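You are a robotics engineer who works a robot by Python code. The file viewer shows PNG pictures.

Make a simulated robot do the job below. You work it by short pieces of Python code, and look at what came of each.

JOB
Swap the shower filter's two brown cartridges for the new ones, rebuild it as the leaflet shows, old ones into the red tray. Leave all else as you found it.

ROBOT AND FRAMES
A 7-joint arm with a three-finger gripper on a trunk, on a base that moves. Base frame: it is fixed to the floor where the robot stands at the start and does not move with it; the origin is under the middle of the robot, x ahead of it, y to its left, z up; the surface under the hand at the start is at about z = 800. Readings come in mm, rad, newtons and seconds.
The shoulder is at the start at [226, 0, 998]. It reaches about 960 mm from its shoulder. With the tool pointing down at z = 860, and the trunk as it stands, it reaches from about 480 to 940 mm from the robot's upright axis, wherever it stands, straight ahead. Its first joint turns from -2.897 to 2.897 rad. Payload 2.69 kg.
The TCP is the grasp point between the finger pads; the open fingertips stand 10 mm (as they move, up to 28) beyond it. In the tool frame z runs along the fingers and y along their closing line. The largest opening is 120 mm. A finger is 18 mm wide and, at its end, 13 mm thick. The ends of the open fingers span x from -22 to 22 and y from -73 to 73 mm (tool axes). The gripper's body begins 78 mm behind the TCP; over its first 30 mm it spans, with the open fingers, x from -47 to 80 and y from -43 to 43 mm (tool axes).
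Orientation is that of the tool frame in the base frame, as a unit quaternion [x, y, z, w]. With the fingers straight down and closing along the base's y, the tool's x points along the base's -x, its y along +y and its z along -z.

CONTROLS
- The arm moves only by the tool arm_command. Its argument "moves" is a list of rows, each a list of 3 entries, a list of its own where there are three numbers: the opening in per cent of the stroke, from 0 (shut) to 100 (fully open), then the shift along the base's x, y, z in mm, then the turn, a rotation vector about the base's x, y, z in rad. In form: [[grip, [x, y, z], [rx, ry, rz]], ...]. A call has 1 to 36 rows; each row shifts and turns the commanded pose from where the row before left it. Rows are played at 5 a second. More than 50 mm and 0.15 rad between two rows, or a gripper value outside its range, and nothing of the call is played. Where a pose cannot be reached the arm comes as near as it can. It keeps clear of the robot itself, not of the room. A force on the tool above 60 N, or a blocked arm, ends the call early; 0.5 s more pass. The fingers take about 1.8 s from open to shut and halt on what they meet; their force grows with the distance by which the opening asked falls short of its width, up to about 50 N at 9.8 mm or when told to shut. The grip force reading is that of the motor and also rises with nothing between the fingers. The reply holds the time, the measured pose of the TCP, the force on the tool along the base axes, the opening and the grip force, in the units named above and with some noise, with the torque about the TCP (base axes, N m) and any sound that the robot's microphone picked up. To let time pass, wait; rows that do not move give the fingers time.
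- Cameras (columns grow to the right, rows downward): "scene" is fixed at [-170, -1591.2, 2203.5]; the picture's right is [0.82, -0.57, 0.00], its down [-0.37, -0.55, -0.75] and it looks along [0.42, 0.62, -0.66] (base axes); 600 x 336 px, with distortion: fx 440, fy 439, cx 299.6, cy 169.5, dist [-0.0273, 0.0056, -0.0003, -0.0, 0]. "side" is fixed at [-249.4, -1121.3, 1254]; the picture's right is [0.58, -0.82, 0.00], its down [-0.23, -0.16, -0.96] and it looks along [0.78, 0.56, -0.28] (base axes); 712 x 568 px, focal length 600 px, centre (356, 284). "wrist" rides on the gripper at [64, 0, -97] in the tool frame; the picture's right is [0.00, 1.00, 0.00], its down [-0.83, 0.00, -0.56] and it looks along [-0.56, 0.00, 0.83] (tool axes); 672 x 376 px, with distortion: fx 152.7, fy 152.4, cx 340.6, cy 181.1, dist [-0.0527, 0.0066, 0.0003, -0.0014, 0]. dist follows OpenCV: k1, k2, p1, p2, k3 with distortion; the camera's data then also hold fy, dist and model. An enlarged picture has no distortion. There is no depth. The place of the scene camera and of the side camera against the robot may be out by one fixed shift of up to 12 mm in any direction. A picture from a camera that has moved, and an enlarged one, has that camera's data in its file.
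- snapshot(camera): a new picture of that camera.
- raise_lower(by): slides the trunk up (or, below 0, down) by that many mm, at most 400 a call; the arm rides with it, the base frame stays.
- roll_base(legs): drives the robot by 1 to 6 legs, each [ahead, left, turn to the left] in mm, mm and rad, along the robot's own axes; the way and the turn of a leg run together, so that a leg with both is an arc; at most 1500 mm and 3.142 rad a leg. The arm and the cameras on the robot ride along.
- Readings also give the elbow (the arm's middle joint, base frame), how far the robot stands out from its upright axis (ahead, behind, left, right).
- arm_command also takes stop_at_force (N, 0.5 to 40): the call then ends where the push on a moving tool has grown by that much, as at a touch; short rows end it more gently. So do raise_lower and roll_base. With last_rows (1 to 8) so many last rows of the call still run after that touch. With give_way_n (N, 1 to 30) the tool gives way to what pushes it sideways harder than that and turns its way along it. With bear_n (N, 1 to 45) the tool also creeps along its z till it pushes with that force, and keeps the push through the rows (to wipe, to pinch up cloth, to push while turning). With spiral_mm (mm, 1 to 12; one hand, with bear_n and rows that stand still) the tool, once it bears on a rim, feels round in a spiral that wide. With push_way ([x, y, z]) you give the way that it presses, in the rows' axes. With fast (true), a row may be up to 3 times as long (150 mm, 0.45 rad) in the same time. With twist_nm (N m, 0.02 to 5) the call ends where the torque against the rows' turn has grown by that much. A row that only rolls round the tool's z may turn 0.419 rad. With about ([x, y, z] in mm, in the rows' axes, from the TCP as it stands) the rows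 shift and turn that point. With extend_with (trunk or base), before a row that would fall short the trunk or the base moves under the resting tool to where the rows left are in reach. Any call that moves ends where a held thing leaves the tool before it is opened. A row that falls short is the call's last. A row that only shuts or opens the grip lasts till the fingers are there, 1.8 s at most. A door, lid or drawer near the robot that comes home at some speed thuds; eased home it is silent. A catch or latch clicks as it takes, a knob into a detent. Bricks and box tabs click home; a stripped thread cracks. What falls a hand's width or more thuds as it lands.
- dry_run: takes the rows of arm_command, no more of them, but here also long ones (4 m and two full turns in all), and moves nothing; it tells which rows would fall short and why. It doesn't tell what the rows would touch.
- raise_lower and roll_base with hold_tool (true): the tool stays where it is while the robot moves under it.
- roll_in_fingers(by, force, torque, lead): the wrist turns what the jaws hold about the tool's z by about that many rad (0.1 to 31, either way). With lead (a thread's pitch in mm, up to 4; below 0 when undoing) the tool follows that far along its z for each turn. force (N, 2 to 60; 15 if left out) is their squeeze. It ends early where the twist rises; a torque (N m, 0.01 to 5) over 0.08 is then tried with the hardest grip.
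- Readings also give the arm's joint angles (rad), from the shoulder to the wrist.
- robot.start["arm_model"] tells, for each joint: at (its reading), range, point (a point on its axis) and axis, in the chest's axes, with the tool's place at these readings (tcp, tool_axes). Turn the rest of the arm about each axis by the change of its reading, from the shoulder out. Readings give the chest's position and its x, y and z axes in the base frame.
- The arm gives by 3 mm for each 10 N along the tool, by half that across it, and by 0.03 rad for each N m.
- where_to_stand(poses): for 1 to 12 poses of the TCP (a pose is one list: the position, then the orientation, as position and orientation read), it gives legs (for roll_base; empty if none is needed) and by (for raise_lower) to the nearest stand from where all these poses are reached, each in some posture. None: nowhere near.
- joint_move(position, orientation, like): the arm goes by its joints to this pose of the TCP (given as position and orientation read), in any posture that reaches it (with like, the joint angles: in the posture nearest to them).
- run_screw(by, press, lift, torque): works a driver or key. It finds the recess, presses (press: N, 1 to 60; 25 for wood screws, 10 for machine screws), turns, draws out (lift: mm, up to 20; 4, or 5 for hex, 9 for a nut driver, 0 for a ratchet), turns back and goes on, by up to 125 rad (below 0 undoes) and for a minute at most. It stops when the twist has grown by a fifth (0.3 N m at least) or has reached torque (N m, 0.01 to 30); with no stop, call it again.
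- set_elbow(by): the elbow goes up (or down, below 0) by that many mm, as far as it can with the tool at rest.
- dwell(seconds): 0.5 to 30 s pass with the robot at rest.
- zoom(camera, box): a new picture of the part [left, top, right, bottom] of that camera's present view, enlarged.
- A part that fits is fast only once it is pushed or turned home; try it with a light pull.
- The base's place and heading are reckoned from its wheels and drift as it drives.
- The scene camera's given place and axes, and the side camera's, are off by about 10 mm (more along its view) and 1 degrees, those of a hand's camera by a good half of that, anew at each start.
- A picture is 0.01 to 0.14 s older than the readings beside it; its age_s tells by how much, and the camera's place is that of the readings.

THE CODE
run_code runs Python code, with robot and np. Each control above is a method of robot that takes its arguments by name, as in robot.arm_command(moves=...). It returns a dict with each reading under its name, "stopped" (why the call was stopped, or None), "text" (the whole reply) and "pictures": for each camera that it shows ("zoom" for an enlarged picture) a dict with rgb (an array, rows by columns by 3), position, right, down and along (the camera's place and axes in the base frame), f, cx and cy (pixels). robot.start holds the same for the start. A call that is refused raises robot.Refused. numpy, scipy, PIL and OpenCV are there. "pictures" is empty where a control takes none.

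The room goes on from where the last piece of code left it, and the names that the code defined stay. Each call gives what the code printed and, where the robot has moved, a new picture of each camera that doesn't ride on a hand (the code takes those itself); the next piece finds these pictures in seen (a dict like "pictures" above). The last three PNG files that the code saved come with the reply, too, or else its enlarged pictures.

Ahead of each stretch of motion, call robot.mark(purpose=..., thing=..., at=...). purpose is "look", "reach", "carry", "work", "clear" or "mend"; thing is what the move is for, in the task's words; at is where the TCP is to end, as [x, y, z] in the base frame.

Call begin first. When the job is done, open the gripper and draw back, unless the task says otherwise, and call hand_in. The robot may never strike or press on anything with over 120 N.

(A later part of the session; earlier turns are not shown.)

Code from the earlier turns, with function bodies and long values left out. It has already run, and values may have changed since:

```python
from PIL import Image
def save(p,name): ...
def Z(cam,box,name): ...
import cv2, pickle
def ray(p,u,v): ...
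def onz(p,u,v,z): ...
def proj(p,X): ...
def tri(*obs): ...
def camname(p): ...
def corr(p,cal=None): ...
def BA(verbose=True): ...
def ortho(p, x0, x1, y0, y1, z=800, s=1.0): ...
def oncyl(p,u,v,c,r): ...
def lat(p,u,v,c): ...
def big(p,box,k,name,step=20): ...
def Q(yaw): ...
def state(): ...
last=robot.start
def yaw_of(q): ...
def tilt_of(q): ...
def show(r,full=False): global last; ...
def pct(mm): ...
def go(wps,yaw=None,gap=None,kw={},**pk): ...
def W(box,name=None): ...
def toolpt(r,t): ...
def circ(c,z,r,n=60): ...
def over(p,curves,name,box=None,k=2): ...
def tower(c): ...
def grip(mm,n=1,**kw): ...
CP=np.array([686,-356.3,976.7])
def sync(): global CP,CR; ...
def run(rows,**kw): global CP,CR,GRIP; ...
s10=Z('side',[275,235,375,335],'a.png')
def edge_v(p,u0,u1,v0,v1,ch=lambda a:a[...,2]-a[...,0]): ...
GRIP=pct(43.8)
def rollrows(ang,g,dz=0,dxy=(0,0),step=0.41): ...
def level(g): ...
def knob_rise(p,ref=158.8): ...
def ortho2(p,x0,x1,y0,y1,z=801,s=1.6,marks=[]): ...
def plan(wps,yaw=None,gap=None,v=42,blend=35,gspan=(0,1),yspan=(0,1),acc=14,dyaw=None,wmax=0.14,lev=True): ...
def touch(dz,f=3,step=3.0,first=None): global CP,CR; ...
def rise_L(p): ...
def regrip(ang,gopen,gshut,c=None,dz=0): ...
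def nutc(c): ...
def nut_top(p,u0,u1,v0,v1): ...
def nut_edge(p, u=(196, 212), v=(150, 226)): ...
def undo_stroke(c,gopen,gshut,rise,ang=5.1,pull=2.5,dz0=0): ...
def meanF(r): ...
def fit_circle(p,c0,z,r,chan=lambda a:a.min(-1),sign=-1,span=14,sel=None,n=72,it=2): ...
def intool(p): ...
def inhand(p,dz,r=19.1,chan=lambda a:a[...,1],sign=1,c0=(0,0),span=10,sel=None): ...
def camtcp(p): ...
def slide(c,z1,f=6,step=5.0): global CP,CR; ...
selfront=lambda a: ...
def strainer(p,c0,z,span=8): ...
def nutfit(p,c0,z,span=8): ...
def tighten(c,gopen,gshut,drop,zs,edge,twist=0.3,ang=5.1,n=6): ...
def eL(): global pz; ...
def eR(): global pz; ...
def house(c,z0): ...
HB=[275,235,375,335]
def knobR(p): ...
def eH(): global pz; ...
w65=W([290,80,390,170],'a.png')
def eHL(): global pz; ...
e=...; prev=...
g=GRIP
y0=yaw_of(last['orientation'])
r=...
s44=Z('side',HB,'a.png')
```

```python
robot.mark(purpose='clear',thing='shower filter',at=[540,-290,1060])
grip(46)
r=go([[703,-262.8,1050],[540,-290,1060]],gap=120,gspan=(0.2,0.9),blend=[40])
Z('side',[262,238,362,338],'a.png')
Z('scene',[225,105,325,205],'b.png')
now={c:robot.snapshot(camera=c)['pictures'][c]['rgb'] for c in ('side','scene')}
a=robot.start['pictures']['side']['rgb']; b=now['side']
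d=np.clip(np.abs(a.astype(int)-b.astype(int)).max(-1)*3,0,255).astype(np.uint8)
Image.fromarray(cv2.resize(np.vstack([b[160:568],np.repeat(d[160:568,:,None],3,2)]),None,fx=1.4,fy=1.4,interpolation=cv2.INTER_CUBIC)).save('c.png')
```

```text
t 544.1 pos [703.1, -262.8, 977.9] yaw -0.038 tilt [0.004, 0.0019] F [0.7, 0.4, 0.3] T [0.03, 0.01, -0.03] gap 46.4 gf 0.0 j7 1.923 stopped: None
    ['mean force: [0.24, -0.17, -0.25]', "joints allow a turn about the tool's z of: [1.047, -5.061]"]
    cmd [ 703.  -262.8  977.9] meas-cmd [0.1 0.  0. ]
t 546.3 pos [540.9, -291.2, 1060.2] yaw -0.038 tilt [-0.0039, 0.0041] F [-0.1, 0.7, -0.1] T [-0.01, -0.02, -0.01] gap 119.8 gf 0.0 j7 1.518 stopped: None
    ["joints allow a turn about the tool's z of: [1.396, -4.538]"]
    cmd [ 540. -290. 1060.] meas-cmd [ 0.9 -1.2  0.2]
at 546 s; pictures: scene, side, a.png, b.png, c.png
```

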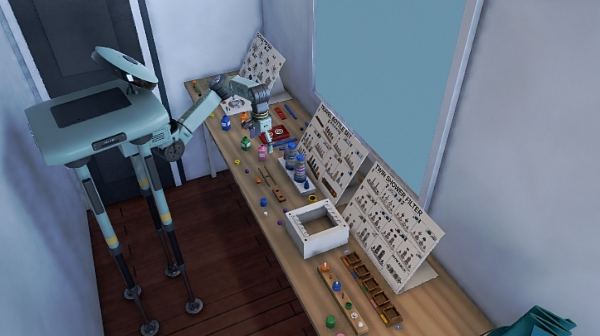

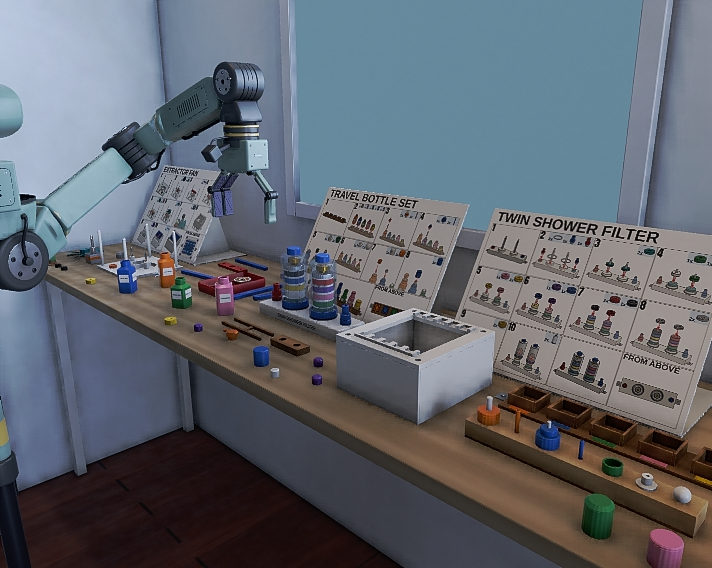

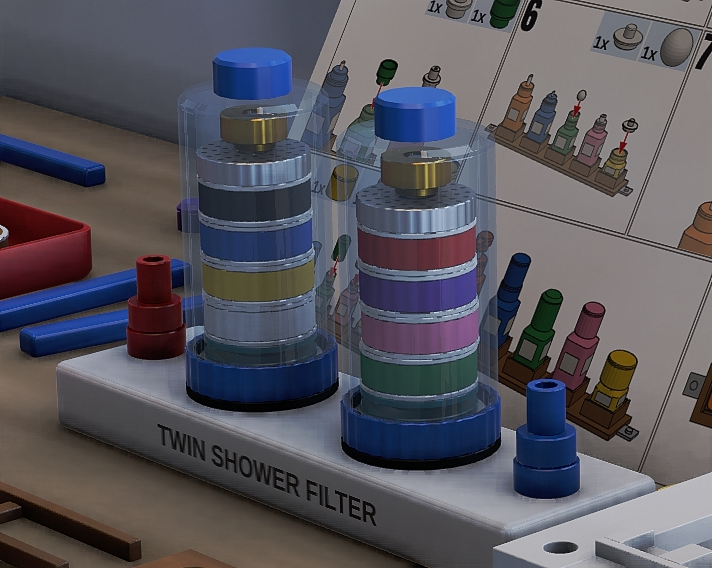

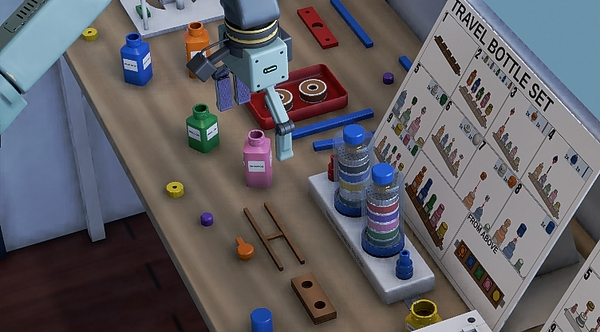

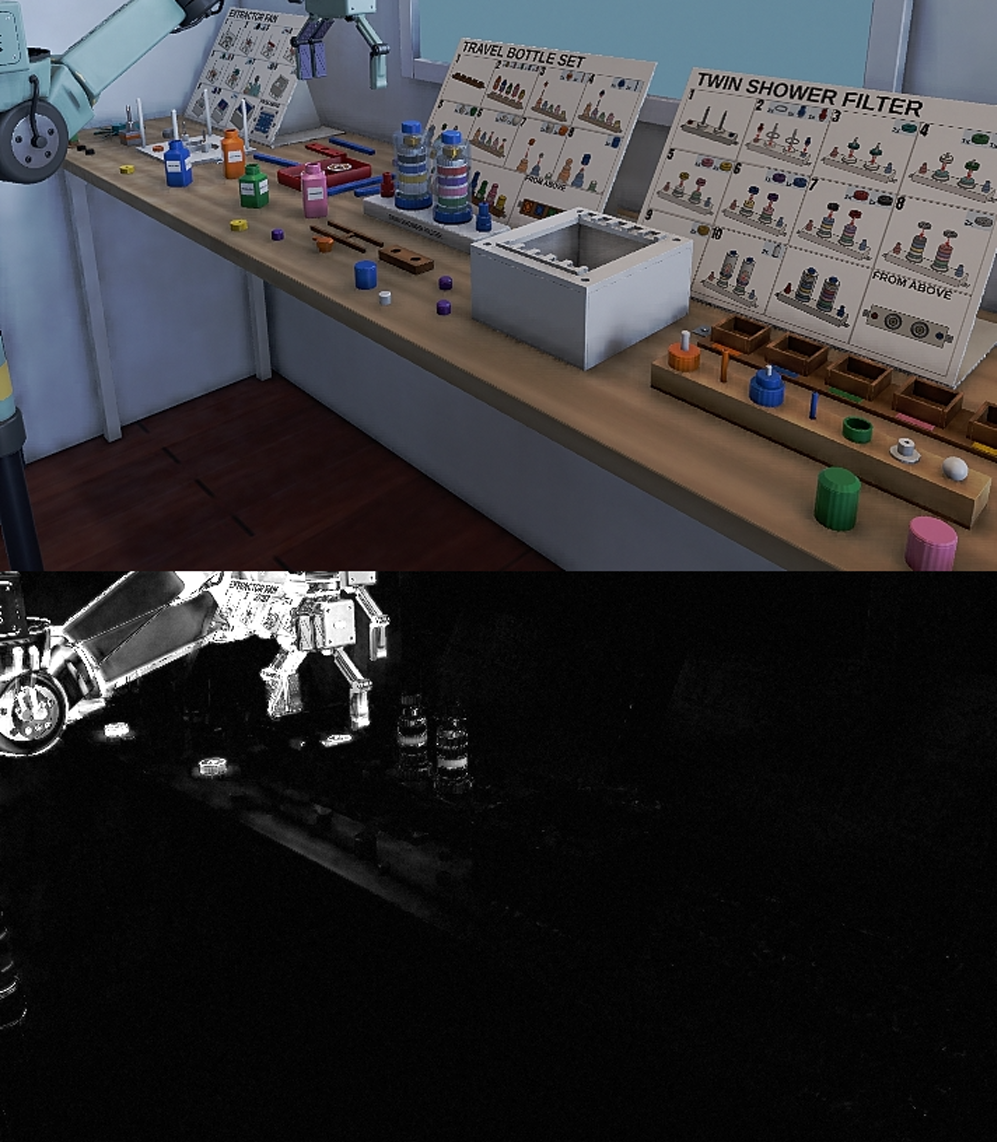

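Request:
hand_in()

```text
Handed in.
```

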